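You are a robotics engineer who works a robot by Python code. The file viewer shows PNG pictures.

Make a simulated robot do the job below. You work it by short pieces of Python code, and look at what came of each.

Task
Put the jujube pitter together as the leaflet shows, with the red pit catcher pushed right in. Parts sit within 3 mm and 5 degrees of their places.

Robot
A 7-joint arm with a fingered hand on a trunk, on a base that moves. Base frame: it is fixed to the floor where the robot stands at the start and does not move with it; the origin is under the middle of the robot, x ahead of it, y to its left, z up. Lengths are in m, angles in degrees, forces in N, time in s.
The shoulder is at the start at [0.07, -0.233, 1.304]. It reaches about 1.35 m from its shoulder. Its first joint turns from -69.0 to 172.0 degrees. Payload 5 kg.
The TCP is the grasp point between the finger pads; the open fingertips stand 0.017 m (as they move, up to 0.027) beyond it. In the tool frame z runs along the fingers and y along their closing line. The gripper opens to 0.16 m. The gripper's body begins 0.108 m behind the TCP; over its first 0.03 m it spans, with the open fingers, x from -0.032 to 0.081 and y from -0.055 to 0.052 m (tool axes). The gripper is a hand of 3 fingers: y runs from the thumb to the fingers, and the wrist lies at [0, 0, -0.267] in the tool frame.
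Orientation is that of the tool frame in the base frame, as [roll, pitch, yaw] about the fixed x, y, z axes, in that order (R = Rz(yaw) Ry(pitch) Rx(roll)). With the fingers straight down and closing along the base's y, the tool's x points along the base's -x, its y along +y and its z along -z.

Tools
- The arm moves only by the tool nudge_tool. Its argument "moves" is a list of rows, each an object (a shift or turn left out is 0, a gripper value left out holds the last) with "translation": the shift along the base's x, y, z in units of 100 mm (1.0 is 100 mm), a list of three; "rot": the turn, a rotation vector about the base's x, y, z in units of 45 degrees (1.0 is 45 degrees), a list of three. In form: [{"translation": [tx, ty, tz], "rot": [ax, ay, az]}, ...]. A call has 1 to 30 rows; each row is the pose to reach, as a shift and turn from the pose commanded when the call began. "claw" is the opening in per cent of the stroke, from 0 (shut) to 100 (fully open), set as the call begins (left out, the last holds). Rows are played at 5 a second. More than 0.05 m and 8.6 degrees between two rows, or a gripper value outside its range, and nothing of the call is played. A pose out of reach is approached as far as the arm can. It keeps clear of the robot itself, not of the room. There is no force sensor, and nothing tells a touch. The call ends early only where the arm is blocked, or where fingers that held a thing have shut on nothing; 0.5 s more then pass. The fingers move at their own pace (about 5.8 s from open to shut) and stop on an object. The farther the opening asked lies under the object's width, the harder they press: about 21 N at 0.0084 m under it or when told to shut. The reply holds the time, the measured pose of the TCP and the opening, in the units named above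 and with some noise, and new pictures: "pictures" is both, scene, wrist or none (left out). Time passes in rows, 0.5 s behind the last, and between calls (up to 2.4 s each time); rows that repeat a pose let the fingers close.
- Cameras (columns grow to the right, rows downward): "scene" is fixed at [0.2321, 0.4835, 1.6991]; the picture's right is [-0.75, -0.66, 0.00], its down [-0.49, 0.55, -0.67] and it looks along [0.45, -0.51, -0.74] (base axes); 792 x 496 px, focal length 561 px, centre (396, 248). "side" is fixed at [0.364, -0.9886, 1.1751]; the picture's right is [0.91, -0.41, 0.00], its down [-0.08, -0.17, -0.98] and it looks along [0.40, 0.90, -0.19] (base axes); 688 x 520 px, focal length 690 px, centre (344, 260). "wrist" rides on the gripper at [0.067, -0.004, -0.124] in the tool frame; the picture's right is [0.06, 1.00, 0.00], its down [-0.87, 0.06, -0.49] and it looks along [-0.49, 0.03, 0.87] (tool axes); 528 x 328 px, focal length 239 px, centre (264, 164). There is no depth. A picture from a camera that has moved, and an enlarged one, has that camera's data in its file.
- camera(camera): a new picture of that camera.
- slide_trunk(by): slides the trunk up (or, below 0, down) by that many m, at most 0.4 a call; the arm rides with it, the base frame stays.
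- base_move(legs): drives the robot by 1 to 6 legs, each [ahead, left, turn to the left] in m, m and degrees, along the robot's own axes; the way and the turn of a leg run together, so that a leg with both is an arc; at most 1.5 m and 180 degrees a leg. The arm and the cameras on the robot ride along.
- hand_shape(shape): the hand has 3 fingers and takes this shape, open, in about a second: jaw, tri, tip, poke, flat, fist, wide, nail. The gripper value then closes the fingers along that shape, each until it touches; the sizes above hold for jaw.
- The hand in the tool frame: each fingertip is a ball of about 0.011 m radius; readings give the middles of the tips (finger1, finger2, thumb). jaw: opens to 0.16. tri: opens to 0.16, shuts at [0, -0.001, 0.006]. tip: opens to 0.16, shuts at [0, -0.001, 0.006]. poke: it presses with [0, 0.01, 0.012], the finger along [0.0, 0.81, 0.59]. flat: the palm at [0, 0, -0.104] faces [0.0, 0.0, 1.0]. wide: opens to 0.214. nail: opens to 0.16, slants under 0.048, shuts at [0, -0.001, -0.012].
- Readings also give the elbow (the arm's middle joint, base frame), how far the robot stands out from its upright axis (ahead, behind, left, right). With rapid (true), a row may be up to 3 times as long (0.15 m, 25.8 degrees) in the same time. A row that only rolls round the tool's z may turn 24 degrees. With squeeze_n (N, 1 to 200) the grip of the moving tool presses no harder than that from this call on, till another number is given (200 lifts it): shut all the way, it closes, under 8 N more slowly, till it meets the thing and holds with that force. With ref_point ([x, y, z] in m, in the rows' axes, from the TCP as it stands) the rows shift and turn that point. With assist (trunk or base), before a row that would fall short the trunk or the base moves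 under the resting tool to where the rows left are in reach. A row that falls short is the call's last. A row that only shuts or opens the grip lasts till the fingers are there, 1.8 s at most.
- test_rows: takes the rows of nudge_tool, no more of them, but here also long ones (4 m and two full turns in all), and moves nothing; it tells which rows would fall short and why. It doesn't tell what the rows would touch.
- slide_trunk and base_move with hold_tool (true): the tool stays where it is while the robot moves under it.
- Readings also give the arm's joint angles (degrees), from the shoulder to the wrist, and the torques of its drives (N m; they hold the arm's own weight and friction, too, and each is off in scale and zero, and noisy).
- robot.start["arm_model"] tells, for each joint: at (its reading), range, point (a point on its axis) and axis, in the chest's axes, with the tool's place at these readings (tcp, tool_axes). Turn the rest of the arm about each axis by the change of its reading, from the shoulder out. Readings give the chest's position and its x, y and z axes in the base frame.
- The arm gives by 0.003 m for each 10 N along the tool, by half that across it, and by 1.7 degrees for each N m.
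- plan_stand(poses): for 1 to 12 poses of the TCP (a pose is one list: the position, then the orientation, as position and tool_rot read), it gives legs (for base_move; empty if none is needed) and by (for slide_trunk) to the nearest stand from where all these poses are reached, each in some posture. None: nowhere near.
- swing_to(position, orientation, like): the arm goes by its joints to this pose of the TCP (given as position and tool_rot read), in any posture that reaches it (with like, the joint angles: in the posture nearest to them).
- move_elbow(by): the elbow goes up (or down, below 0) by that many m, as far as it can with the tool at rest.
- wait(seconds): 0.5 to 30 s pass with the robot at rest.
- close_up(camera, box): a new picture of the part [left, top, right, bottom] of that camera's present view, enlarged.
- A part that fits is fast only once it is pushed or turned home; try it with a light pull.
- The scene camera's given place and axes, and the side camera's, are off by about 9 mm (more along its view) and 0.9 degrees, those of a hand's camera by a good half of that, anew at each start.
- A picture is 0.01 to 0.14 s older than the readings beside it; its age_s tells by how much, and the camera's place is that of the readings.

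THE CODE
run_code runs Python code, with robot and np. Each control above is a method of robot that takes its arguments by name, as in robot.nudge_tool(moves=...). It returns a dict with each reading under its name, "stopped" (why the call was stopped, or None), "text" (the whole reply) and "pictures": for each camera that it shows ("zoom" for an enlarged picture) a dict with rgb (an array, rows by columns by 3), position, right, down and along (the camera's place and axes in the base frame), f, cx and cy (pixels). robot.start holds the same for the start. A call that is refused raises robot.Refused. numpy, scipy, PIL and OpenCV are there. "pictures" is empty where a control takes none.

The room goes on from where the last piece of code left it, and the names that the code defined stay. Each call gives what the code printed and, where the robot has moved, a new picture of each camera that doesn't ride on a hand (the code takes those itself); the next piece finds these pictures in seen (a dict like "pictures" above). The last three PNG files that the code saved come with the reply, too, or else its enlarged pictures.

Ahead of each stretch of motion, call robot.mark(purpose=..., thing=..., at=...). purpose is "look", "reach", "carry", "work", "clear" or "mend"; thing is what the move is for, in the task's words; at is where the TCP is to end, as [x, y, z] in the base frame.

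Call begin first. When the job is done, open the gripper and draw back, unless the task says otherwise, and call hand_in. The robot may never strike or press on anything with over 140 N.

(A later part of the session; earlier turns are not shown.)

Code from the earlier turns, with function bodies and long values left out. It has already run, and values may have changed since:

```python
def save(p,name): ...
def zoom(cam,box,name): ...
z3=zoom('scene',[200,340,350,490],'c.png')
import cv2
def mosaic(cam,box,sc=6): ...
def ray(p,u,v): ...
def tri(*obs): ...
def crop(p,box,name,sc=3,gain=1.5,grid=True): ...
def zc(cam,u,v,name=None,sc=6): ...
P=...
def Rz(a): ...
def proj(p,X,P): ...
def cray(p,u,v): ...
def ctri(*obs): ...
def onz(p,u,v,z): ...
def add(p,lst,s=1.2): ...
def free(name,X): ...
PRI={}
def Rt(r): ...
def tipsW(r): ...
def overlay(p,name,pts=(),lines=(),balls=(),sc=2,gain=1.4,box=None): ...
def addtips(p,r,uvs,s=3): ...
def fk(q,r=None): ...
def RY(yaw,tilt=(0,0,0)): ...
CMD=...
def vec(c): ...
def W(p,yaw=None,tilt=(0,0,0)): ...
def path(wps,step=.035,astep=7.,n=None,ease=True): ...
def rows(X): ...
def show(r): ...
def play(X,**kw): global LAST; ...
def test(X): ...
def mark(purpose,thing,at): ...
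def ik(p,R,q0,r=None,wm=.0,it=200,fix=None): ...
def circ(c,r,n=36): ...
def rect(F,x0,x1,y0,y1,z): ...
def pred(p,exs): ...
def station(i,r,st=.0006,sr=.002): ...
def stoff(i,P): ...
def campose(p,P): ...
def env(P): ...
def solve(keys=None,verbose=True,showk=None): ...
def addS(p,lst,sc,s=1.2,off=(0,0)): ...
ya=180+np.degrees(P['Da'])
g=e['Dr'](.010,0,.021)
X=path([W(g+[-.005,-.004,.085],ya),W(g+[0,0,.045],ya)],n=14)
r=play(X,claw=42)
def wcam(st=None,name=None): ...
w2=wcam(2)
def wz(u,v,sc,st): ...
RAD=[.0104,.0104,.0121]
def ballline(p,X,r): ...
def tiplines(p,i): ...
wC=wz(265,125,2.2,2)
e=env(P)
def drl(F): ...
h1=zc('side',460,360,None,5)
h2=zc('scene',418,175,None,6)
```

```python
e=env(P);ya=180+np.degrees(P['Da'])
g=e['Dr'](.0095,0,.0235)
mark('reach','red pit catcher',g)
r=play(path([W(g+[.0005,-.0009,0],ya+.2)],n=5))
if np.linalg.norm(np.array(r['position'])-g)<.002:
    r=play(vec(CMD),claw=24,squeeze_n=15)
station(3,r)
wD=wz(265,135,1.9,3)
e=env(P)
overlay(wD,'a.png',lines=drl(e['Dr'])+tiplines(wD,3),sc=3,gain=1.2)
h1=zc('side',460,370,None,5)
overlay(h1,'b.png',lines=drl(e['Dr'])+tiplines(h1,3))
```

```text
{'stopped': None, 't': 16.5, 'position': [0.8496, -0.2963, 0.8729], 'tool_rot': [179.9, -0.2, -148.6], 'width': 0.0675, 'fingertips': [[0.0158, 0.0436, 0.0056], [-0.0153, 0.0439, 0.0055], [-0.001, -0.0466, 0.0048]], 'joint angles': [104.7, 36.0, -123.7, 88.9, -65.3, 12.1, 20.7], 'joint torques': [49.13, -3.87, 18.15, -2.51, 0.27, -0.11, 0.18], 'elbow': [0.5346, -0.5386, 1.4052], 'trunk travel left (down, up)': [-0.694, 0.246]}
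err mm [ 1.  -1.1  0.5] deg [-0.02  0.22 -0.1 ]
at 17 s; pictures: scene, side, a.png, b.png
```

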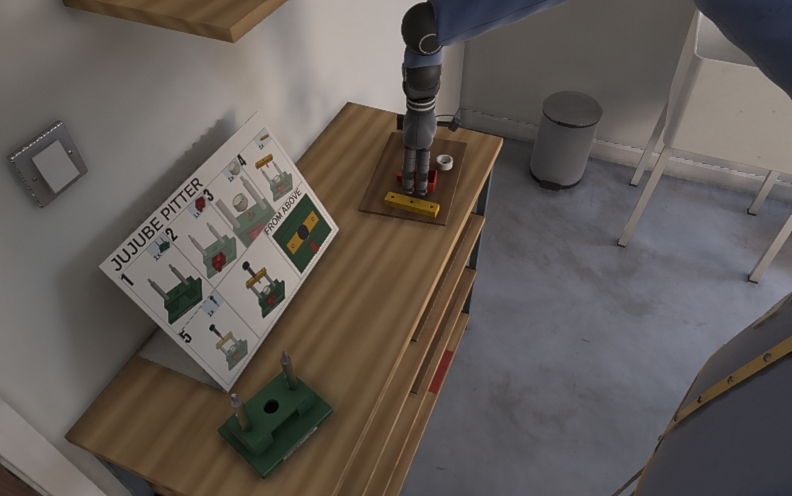

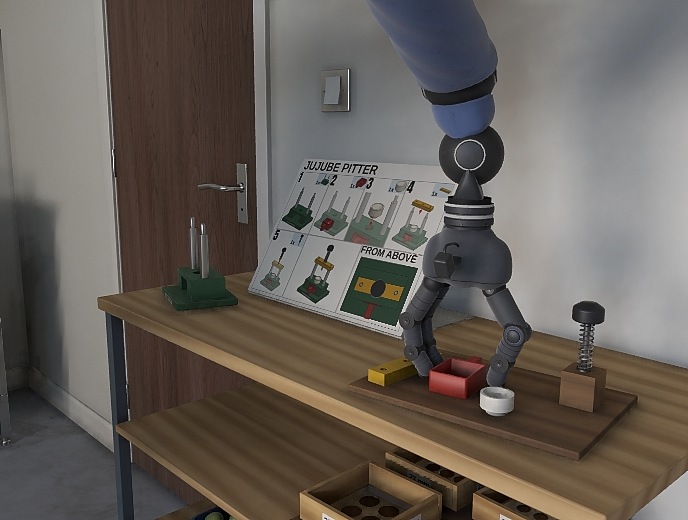

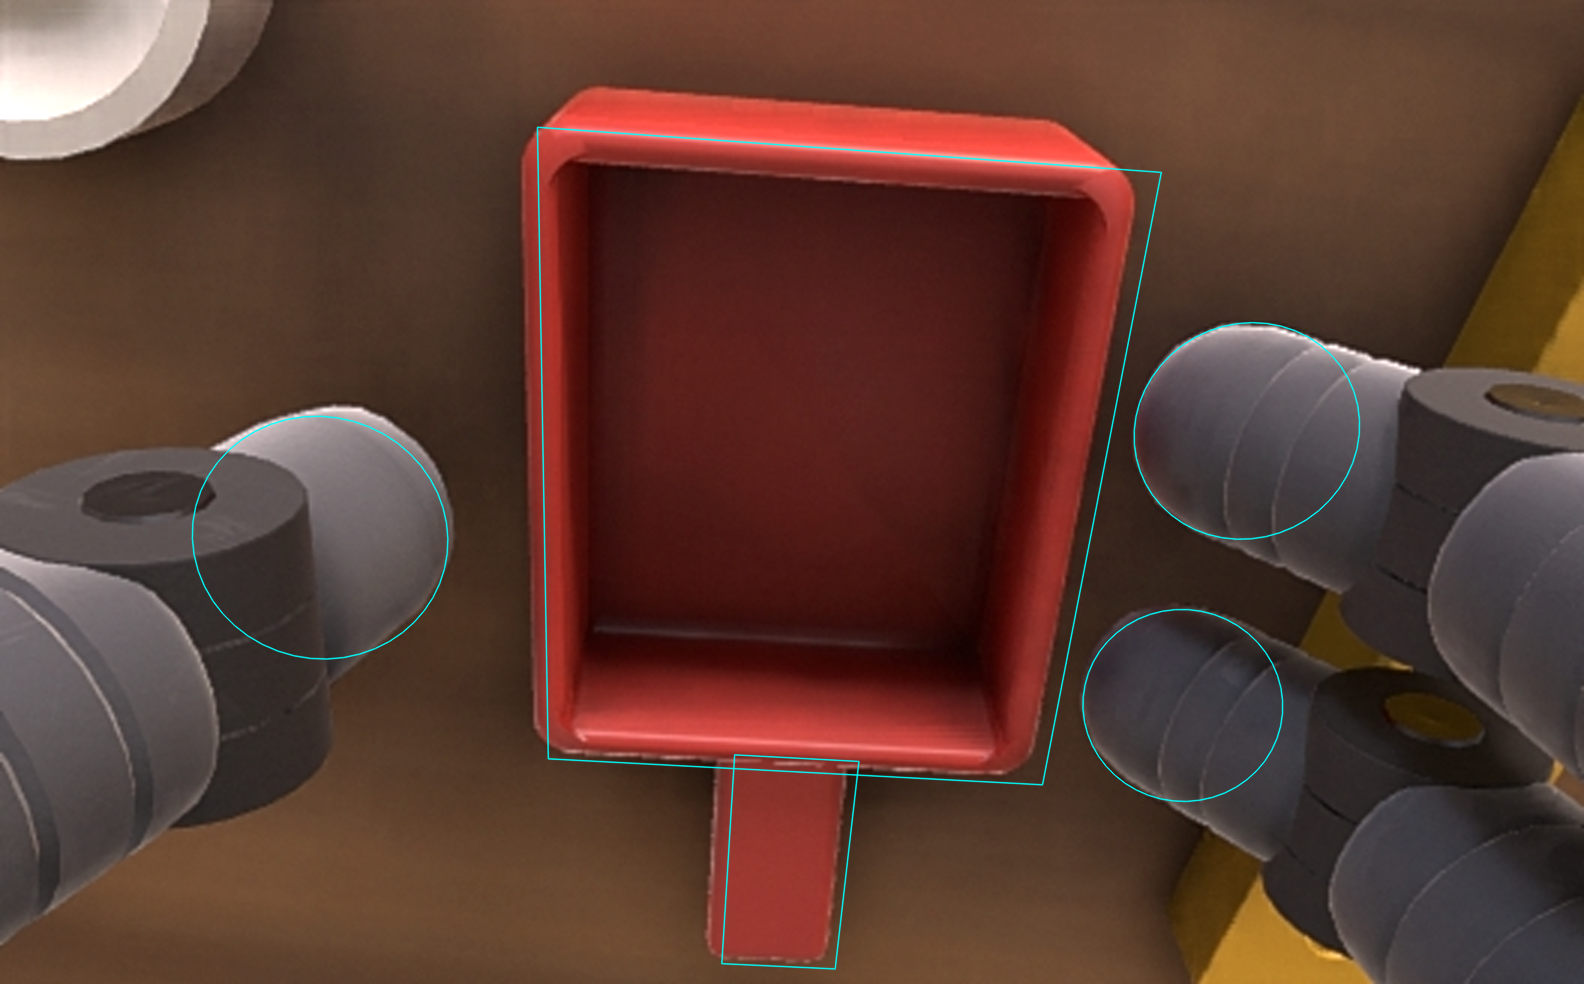

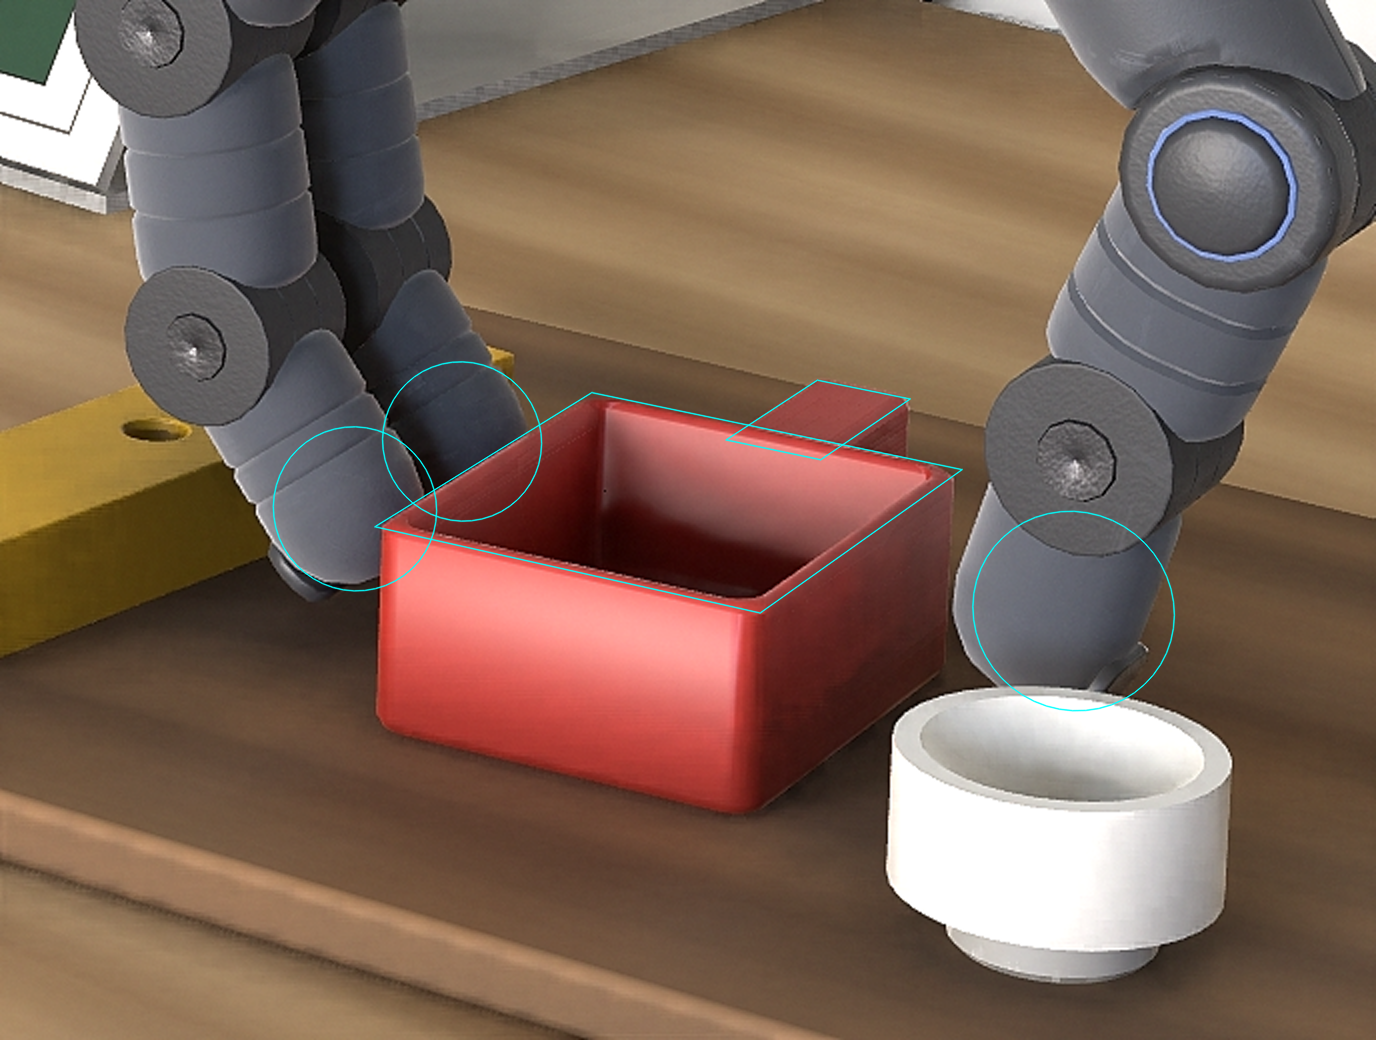

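```python
for i in (0,1,2,3):
    for k in 'xyz': PRI[f's{i}{k}']=(0,.0009)
station.__defaults__=(.0009,.002)
addS(wD,[('Dr(dl+hl,hw,ht)',826,963),('Dr(dl+hl,-hw,ht)',706,958),('Dr(dl,dw,dh)',1030,776),('Dr(dl,-dw,dh)',535,751),('Dr(-dl,-dw,dh)',522,123),('Dr(-dl,dw,dh)',1142,167)],3,1.5)
addS(h1,[('tip(3,0)',346,501),('tip(3,1)',452,434),('tip(3,2)',1056,601)],2,2.5)
x=W(CMD['p']+Rz(P['Da'])@[-.0015,0,-.0005])
r=play([x]*4,claw=24,squeeze_n=15)
station(4,r)
wE=wz(265,135,1.9,4)
e=env(P)
overlay(wE,'a.png',lines=drl(e['Dr'])+tiplines(wE,4),sc=3,gain=1.2)
# plate outline from the start pictures
zt=P['Bz']-P['bh']
def toB(X): return (Rz(P['Ba']).T@(np.array(X)-[P['Bx'],P['By'],P['Bz']])*1e3).round(1)
for uv in [(207,298),(590,226),(357,452)]: print(toB(onz(z3,*uv,zt)))
```

```text
{'stopped': None, 't': 17.6, 'position': [0.847, -0.2961, 0.8718], 'tool_rot': [179.9, -0.1, -148.6], 'width': 0.0474, 'fingertips': [[0.015, 0.0351, 0.0068], [-0.0149, 0.0353, 0.006], [0.0001, -0.0336, 0.0048]], 'joint angles': [104.7, 36.1, -123.7, 89.3, -65.3, 11.9, 20.9], 'joint torques': [48.65, -5.02, 18.32, -2.9, 0.41, 0.02, 0.08], 'elbow': [0.5335, -0.5392, 1.4045], 'trunk travel left (down, up)': [-0.694, 0.246]}
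err mm [-0.3 -0.1 -0.1] deg [ 0.03  0.14 -0.1 ]
[ 51.7  73.8 -37.2]
[-60.6 -74.  -37.2]
[-60.   73.7 -37.2]
at 18 s; pictures: scene, side, a.png
```

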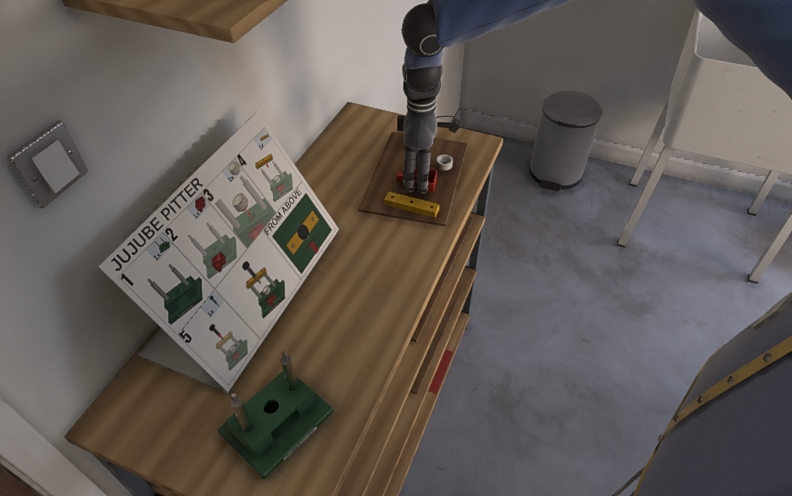

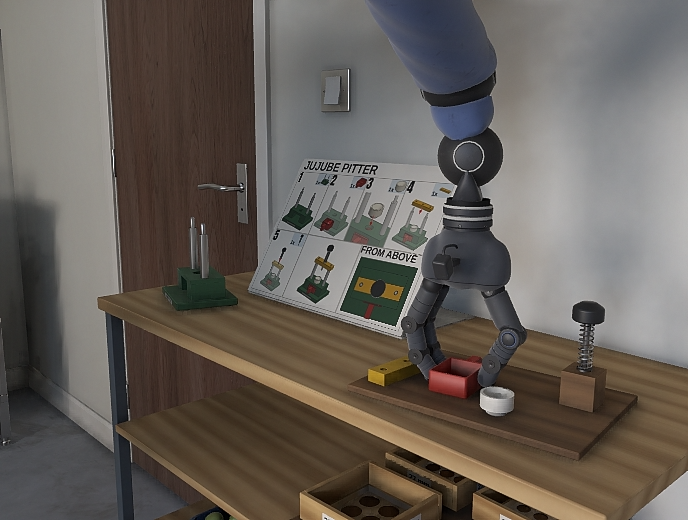

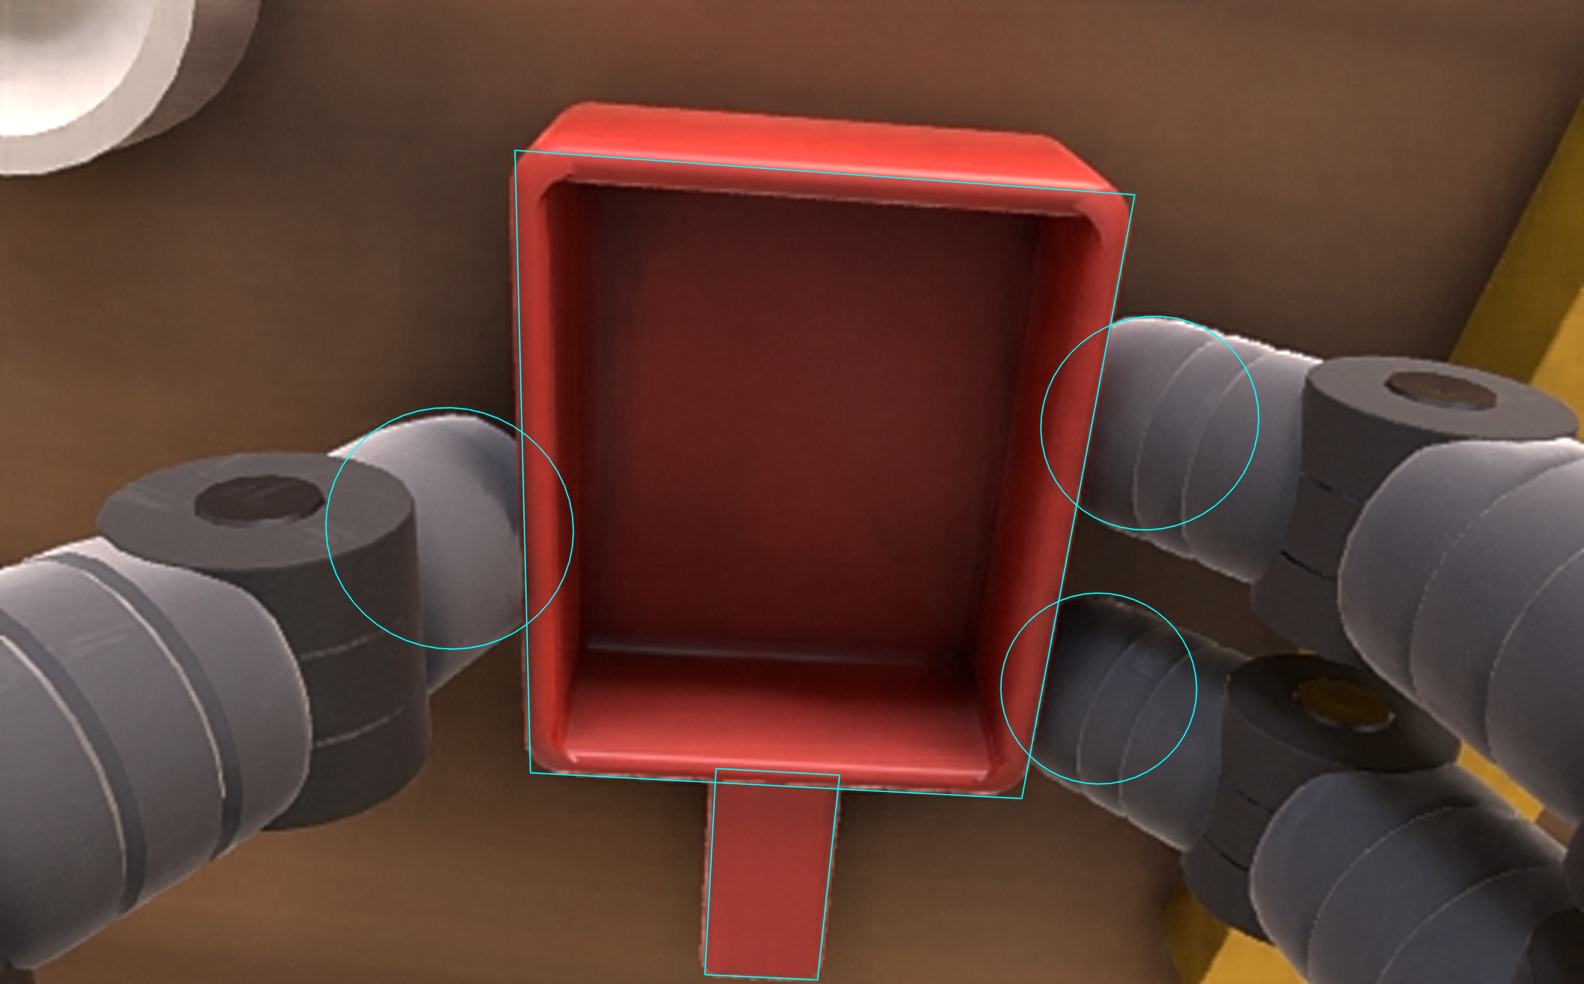

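```python
e=env(P);yb=360+np.degrees(P['Ba'])+.1
p0=CMD['p'].copy()
h=e['B'](-.081,0,-P['bh']+.023+.006)
mark('carry','red pit catcher',e['B'](-.058,0,-P['bh']+.023))
X=path([W(p0+[0,0,.085]),W([.70,-.13,.97],258),W([.56,.12,.96],322),W(h+[-.03,-.005,.035],yb),W(h,yb)],step=.042,astep=7.8)
print(len(X));test(X)
d=np.diff(np.vstack([vec(CMD),X]),axis=0);print(np.linalg.norm(d[:,:3],axis=1).max(),np.abs(d[:,3]).max());print(X[:,:4].round(3))
```

```text
24
every row is in reach
fingertips at the last pose, as now bent (base frame): [[0.587, 0.275, 0.879], [0.557, 0.275, 0.879], [0.572, 0.344, 0.88]]
0.03974364428781437 7.474525802969879
[[ 8.47000e-01 -2.95000e-01  8.85000e-01  2.11653e+02]
 [ 8.42000e-01 -2.90000e-01  9.11000e-01  2.13098e+02]
 [ 8.25000e-01 -2.71000e-01  9.41000e-01  2.18471e+02]
 [ 8.02000e-01 -2.45000e-01  9.57000e-01  2.25873e+02]
 [ 7.78000e-01 -2.18000e-01  9.63000e-01  2.33348e+02]
 [ 7.55000e-01 -1.91000e-01  9.65000e-01  2.40822e+02]
 [ 7.33000e-01 -1.64000e-01  9.66000e-01  2.48297e+02]
 [ 7.13000e-01 -1.36000e-01  9.67000e-01  2.55771e+02]
 [ 6.93000e-01 -1.08000e-01  9.67000e-01  2.63246e+02]
 [ 6.74000e-01 -8.00000e-02  9.67000e-01  2.70720e+02]
 [ 6.57000e-01 -5.10000e-02  9.66000e-01  2.78195e+02]
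 [ 6.40000e-01 -2.20000e-02  9.66000e-01  2.85670e+02]
 [ 6.23000e-01  7.00000e-03  9.64000e-01  2.93144e+02]
 [ 6.08000e-01  3.70000e-02  9.63000e-01  3.00619e+02]
 [ 5.93000e-01  6.70000e-02  9.61000e-01  3.08093e+02]
 [ 5.80000e-01  9.80000e-02  9.58000e-01  3.15568e+02]
 [ 5.69000e-01  1.30000e-01  9.54000e-01  3.23042e+02]
 [ 5.59000e-01  1.64000e-01  9.49000e-01  3.30517e+02]
 [ 5.53000e-01  1.98000e-01  9.43000e-01  3.37991e+02]
 [ 5.49000e-01  2.35000e-01  9.34000e-01  3.45466e+02]
 [ 5.50000e-01  2.72000e-01  9.22000e-01  3.52912e+02]
 [ 5.56000e-01  2.97000e-01  9.06000e-01  3.57734e+02]
 [ 5.66000e-01  3.07000e-01  8.92000e-01  3.59575e+02]
 [ 5.72000e-01  3.10000e-01  8.85000e-01  3.59809e+02]]
at 18 s; pictures: scene, side
```

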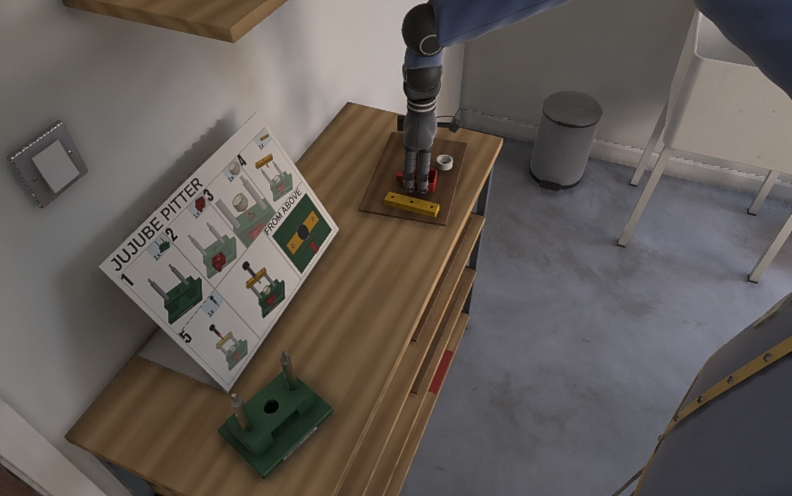

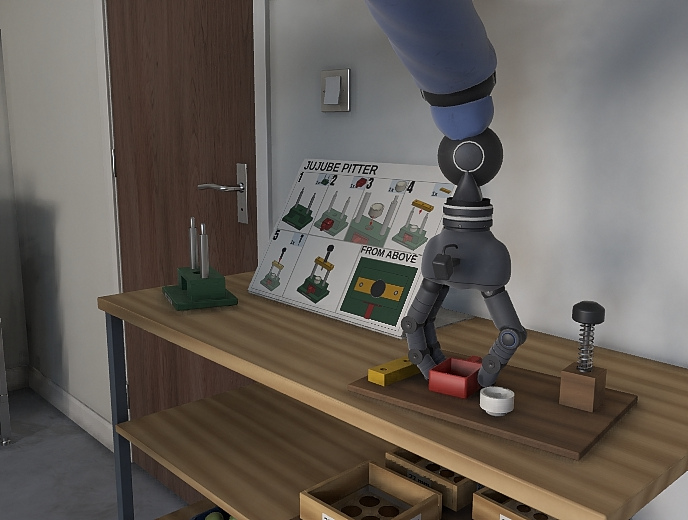

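```python
r=play(X)
station(5,r)
w5=wcam(5);wF=wz(265,110,1.5,5)
e=env(P)
def basel(e):
    B=e['B'];bf,bb,bw,bh,tw,tt,ps=[P[k] for k in 'bf bb bw bh tw tt ps'.split()]
    L=[rect(B,-bf,bb,-bw,bw,0),[B(-bf,-bw,0),B(-bf,-bw,-bh),B(-bf,-tw,-bh),B(-bf,-tw,-tt),B(-bf,tw,-tt),B(-bf,tw,-bh),B(-bf,bw,-bh),B(-bf,bw,0)],circ(B(0,0,0),.0125)]
    for s in (1,-1): L+=[circ(B(0,s*ps,P['hp']),.0028),circ(B(0,s*ps,P['hs']),.0082)]
    return L
overlay(w5,'a.png',lines=basel(e),sc=3,gain=1.4)
h1=zc('side',165,280,None,5);h2=zc('scene',295,420,None,4.5)
overlay(h1,'b.png',lines=basel(e)+tiplines(h1,5),gain=1.8);overlay(h2,'c.png',lines=basel(e)+tiplines(h2,5),gain=2)
```

```text
{'stopped': None, 't': 23.6, 'position': [0.5702, 0.3089, 0.8852], 'tool_rot': [180.0, 0.1, -0.4], 'width': 0.0473, 'fingertips': [[0.015, 0.0351, 0.0068], [-0.0149, 0.0353, 0.006], [0.0001, -0.0336, 0.0048]], 'joint angles': [109.7, -14.4, -117.6, 97.2, -55.4, 15.0, -68.0], 'joint torques': [41.33, 9.63, 16.36, -4.57, 0.17, 0.03, -0.04], 'elbow': [0.581, -0.0605, 1.4675], 'trunk travel left (down, up)': [-0.694, 0.246]}
err mm [-1.9 -0.7  0.4] deg [ 0.    0.1  -0.21]
at 24 s; pictures: scene, side, a.png, b.png, c.png
```

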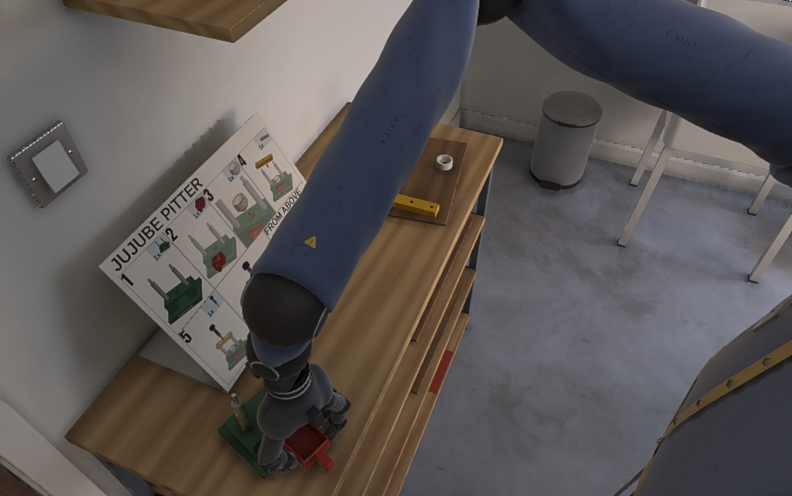

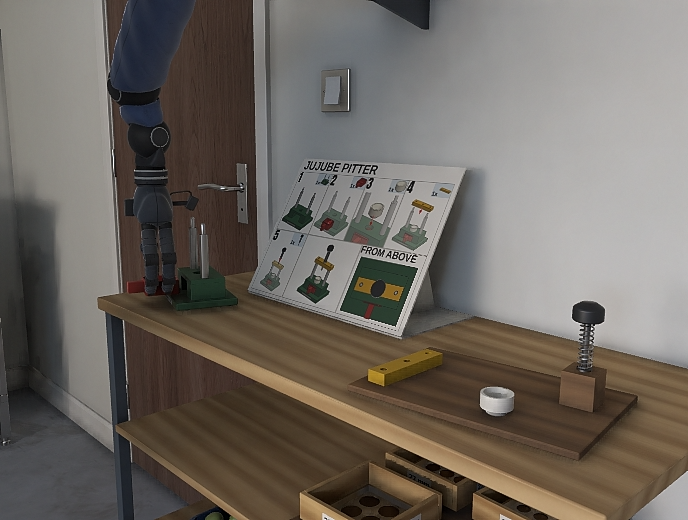

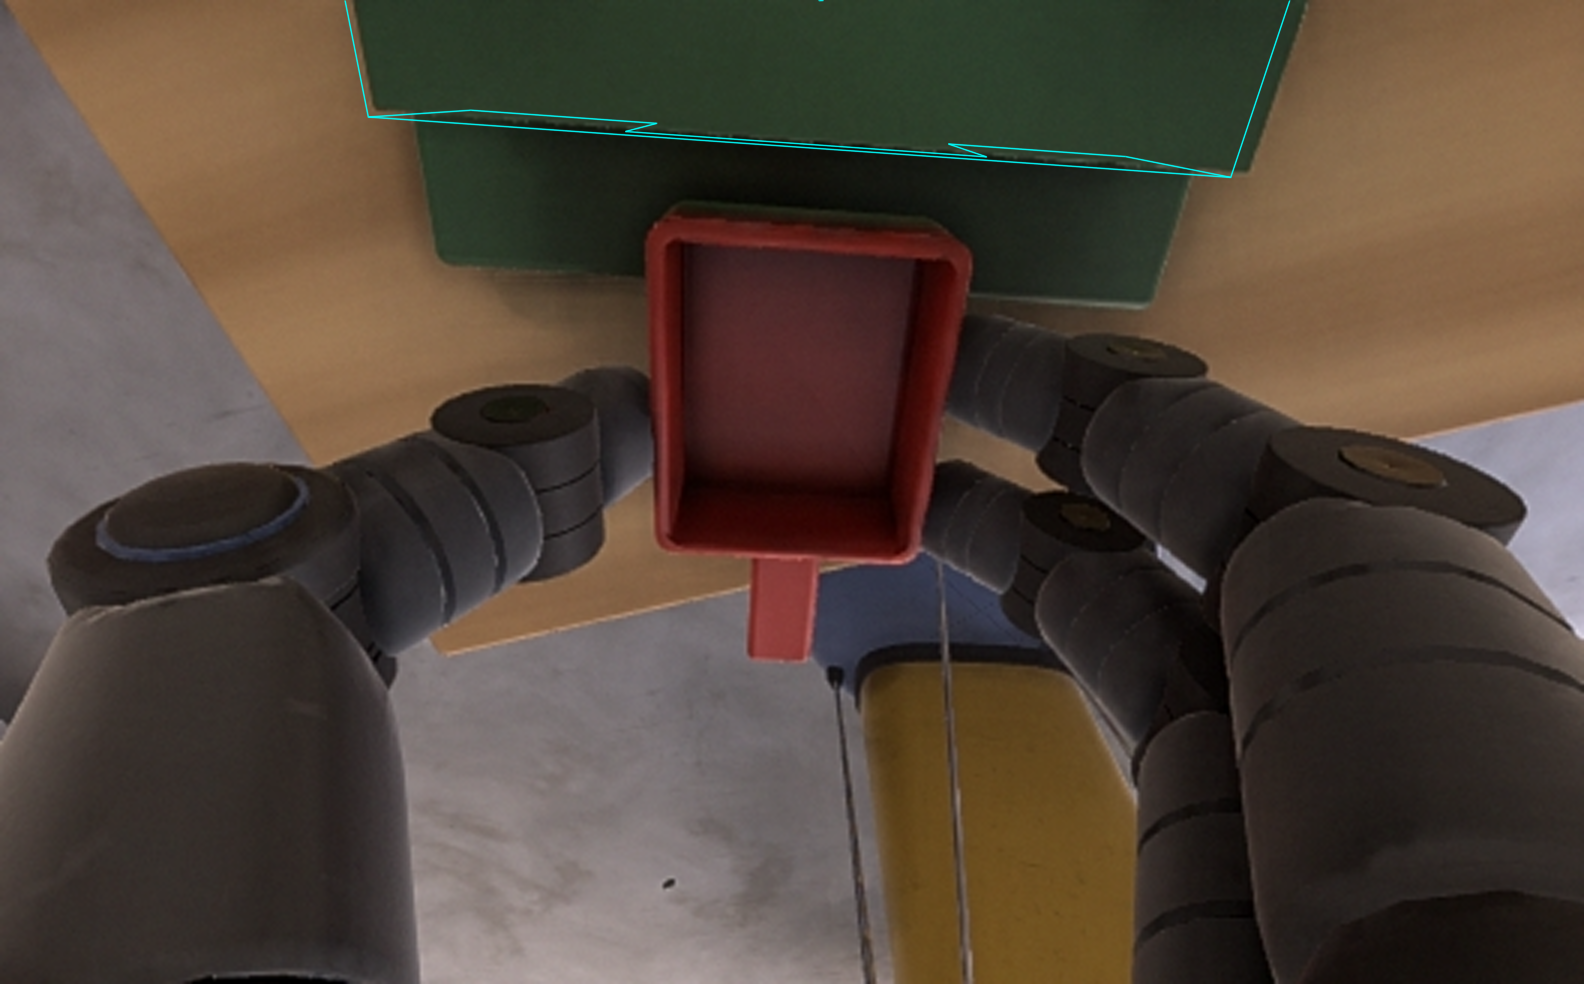

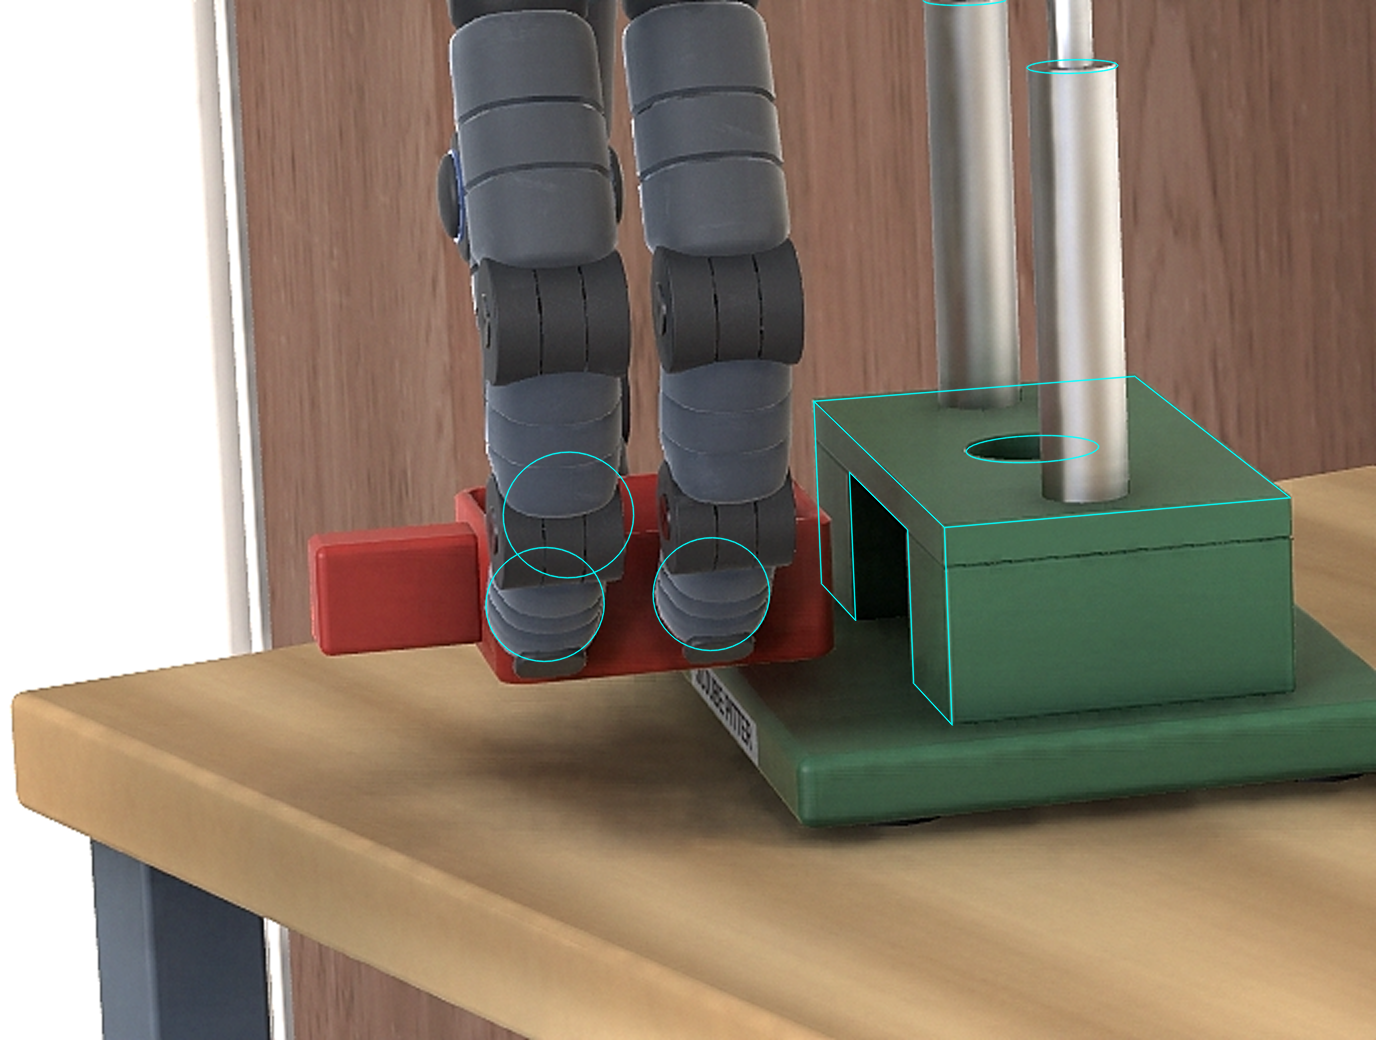

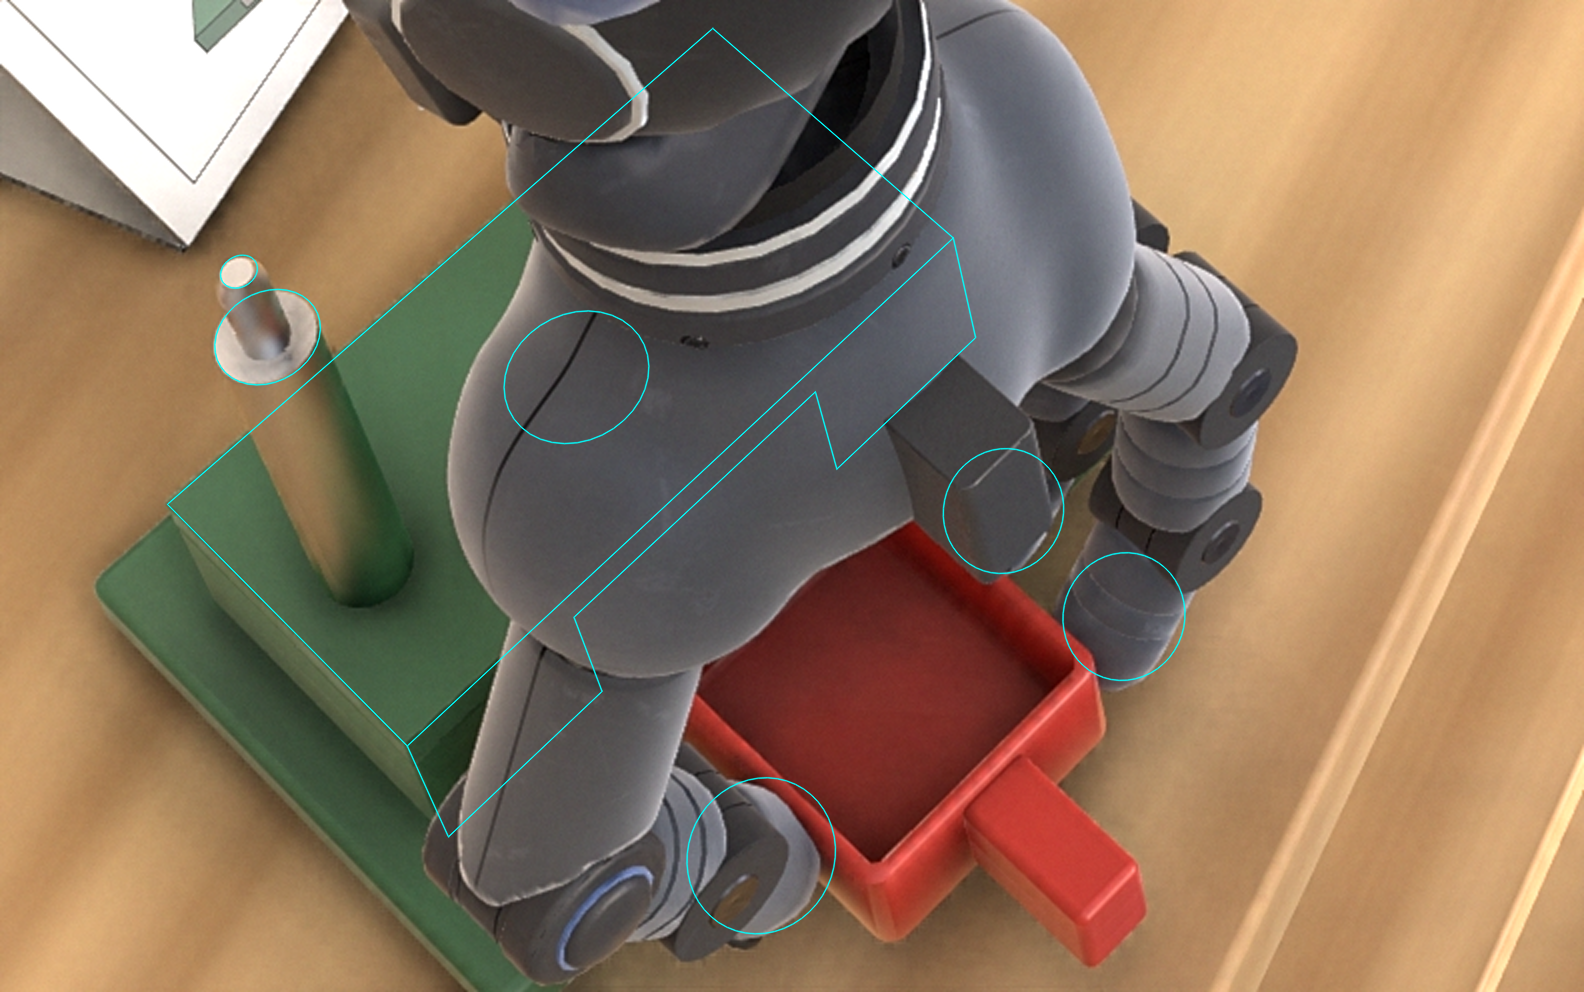

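```python
_env2=env
def env(P):
    e=_env2(P)
    e['F']=lambda n,*v: np.array([P[n+k] for k in 'xyz'])+cv2.Rodrigues(np.array([P[n+'a'],P[n+'b'],0.]))[0]@Rz(P[n+'c'])@v
    return e
def body(n,X,yaw=0,st=.03):
    free(n,X);P[n+'a']=P[n+'b']=0.;P[n+'c']=yaw;PRI[n+'a']=(0,st);PRI[n+'b']=(0,st)
body('E',[.578,.309,.862],np.pi)
addS(wE,[('Dr(dl+hl,hw,ht)',820,980),('Dr(dl+hl,-hw,ht)',700,975),('Dr(dl,dw,dh)',1023,796),('Dr(dl,-dw,dh)',526,771),('Dr(-dl,-dw,dh)',511,143),('Dr(-dl,dw,dh)',1135,188)],3,1.5)
addS(w5,[('B(-bf,bw,0)',376,109),('B(-bf,-bw,0)',1250,170)],3,.4)
addS(w5,[('F("E",dl+hl,hw,ht)',810,662),('F("E",dl+hl,-hw,ht)',747,659),('F("E",dl,dw,dh)',917,565),('F("E",dl,-dw,dh)',655,552),('F("E",-dl,-dw,dh)',646,220),('F("E",-dl,dw,dh)',976,243)],3,.6)
addS(h1,[('tip(5,0)',712,596),('tip(5,1)',546,605),('F("E",dl+hl,hw,ht)',321,545),('F("E",dl+hl,hw,hb)',325,657),('F("E",dl,hw,hb)',480,641)],2,1.5)
addS(h2,[('F("E",dl+hl,hw,ht)',1139,863),('F("E",dl+hl,-hw,ht)',1080,922),('F("E",dl+hl,-hw,hb)',1090,970),('F("E",dl+hl,hw,hb)',1149,912),('F("E",dl,hw,ht)',1022,754),('F("E",dl,-hw,ht)',962,810),('F("E",dl,-dw,dh)',873,887),('F("E",dl,dw,dh)',1102,661),('tip(5,1)',1117,623)],2,2)
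solve(showk=('B','E','b','h','d','t','p','s5','wrist','Tz'))
e=env(P)
for v in [(-P['dl'],0,0),(P['dl'],0,0),(-P['dl'],P['dw'],P['dh']),(-P['dl'],-P['dw'],P['dh']),(P['dl']+P['hl'],0,.014)]: print(toB(e['F']('E',*v)))
print('tcp',toB(e['TL'](5,0,0,0)),'cmd',toB(CMD['p']))
zc('side',185,215,'a.png',5);zc('side',420,40,'b.png',3)
```

```text
Bx=653.4±0.8, By=307.9±0.8, Bz=893.1±0.7, Ba=-4.6±2.0, bf=29.8±0.2, bb=34.5±0.3, bw=61.7±0.2, bh=37.3±0.3, ps=45.9±0.1, hp=102.3±0.4, hs=81.1±0.4, tw=27.4±0.2, tt=7.7±0.4, dl=30.7±0.1, dw=25.8±0.1, dh=26.6±0.3, hl=28.5±0.3, hw=6.7±0.1, ht=24.3±0.3, hb=4.3±0.5, Tz=849.0±0.5, wristx=-0.4±0.5, wristy=6.5±0.4, wristz=7.5±0.4, wrista=6.1±2.1, wristb=9.4±2.2, wristc=-0.5±1.9, t1x=853.9±1.0, t1y=-498.3±1.0, t2x=1030.8±1.0, t2y=-409.4±1.0, s5x=0.1±0.8, s5y=0.5±0.8, s5z=-0.5±0.7, s5a=0.3±2.0, s5b=0.3±1.9, s5c=0.3±1.6, Ex=579.5±0.8, Ey=308.8±0.9, Ez=861.6±0.8, Ea=8.3±12.2, Eb=10.9±8.6, Ec=3131.6±3.4
scene None B(-bf,-bw,-bh) [ 2.8 -0.9]
scene None Dr(dl+hl,hw,ht) [-0.1 -3.8]
side None Dr(dl+hl,hw,ht) [-3.4  0.2]
cost 69.6613044016215 173
[-43.2   0.4 -31.9]
[-104.6    0.7  -31.2]
[-43.1 -25.7  -5.5]
[-42.8  26.   -5. ]
[-133.     0.7  -16.9]
tcp [-83.1   1.1  -8.4] cmd [-81.3   1.3  -8.4]
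at 24 s; pictures: a.png, b.png
```

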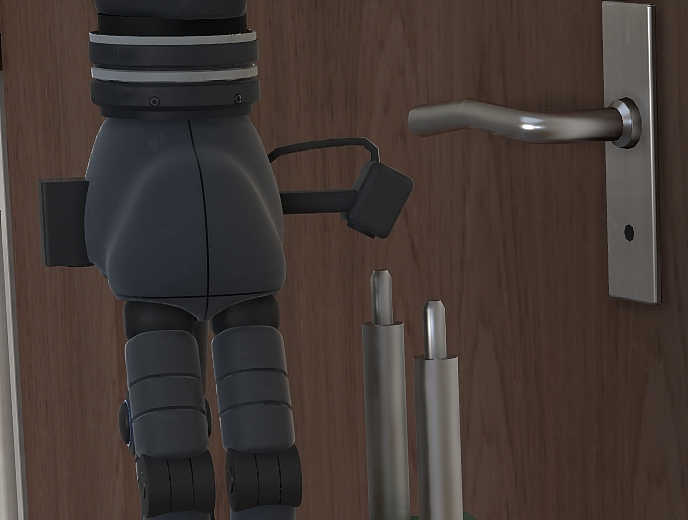

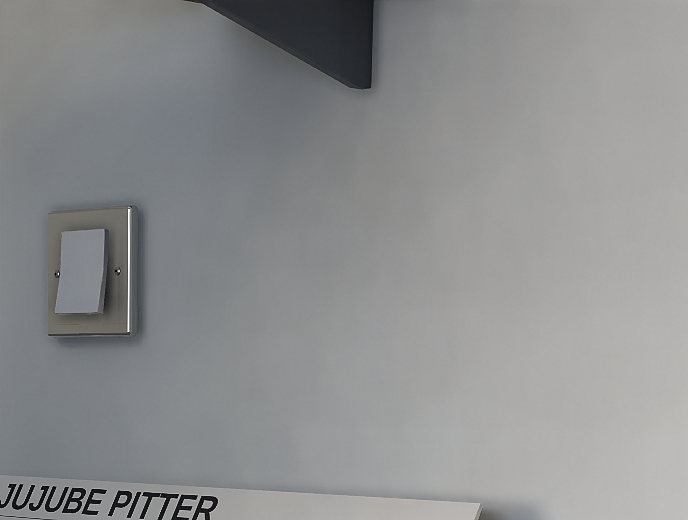

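```python
B=e['B'];yb=CMD['yaw']+.25
def Bm(*v): return env(P)['B'](*(np.array(v)*1e-3))
X=np.array([W(Bm(*v),yb) for v in [(-80.5,1.0,-10.5),(-78,.8,-12.4),(-73,.8,-12.8),(-67.5,.8,-12.8),(-62.5,.8,-12.9),(-59.2,.8,-13.3),(-57.8,.8,-14.0)]])
mark('carry','red pit catcher',X[-1])
r=play(X)
station(6,r);w6=wcam(6)
e=env(P)
overlay(w6,'a.png',lines=basel(e),sc=3,gain=1.4)
h1=zc('side',175,280,None,6);h2=zc('scene',295,430,None,6)
overlay(h1,'b.png',lines=basel(e)+tiplines(h1,6),gain=1.8);overlay(h2,'c.png',lines=basel(e)+tiplines(h2,6),gain=2)
```

```text
{'stopped': None, 't': 25.3, 'position': [0.5959, 0.3088, 0.8791], 'tool_rot': [-180.0, 0.4, 0.1], 'width': 0.0473, 'fingertips': [[0.015, 0.0351, 0.0068], [-0.0149, 0.0353, 0.006], [0.0001, -0.0336, 0.0048]], 'joint angles': [109.2, -14.3, -118.9, 94.6, -55.0, 16.0, -71.0], 'joint torques': [42.61, 9.55, 16.0, -3.81, 0.19, -0.04, 0.02], 'elbow': [0.5838, -0.0621, 1.4651], 'trunk travel left (down, up)': [-0.694, 0.246]}
err mm [ 0.3 -0.2 -0. ] deg [-0.    0.4   0.04]
at 25 s; pictures: scene, side, a.png, b.png, c.png
```

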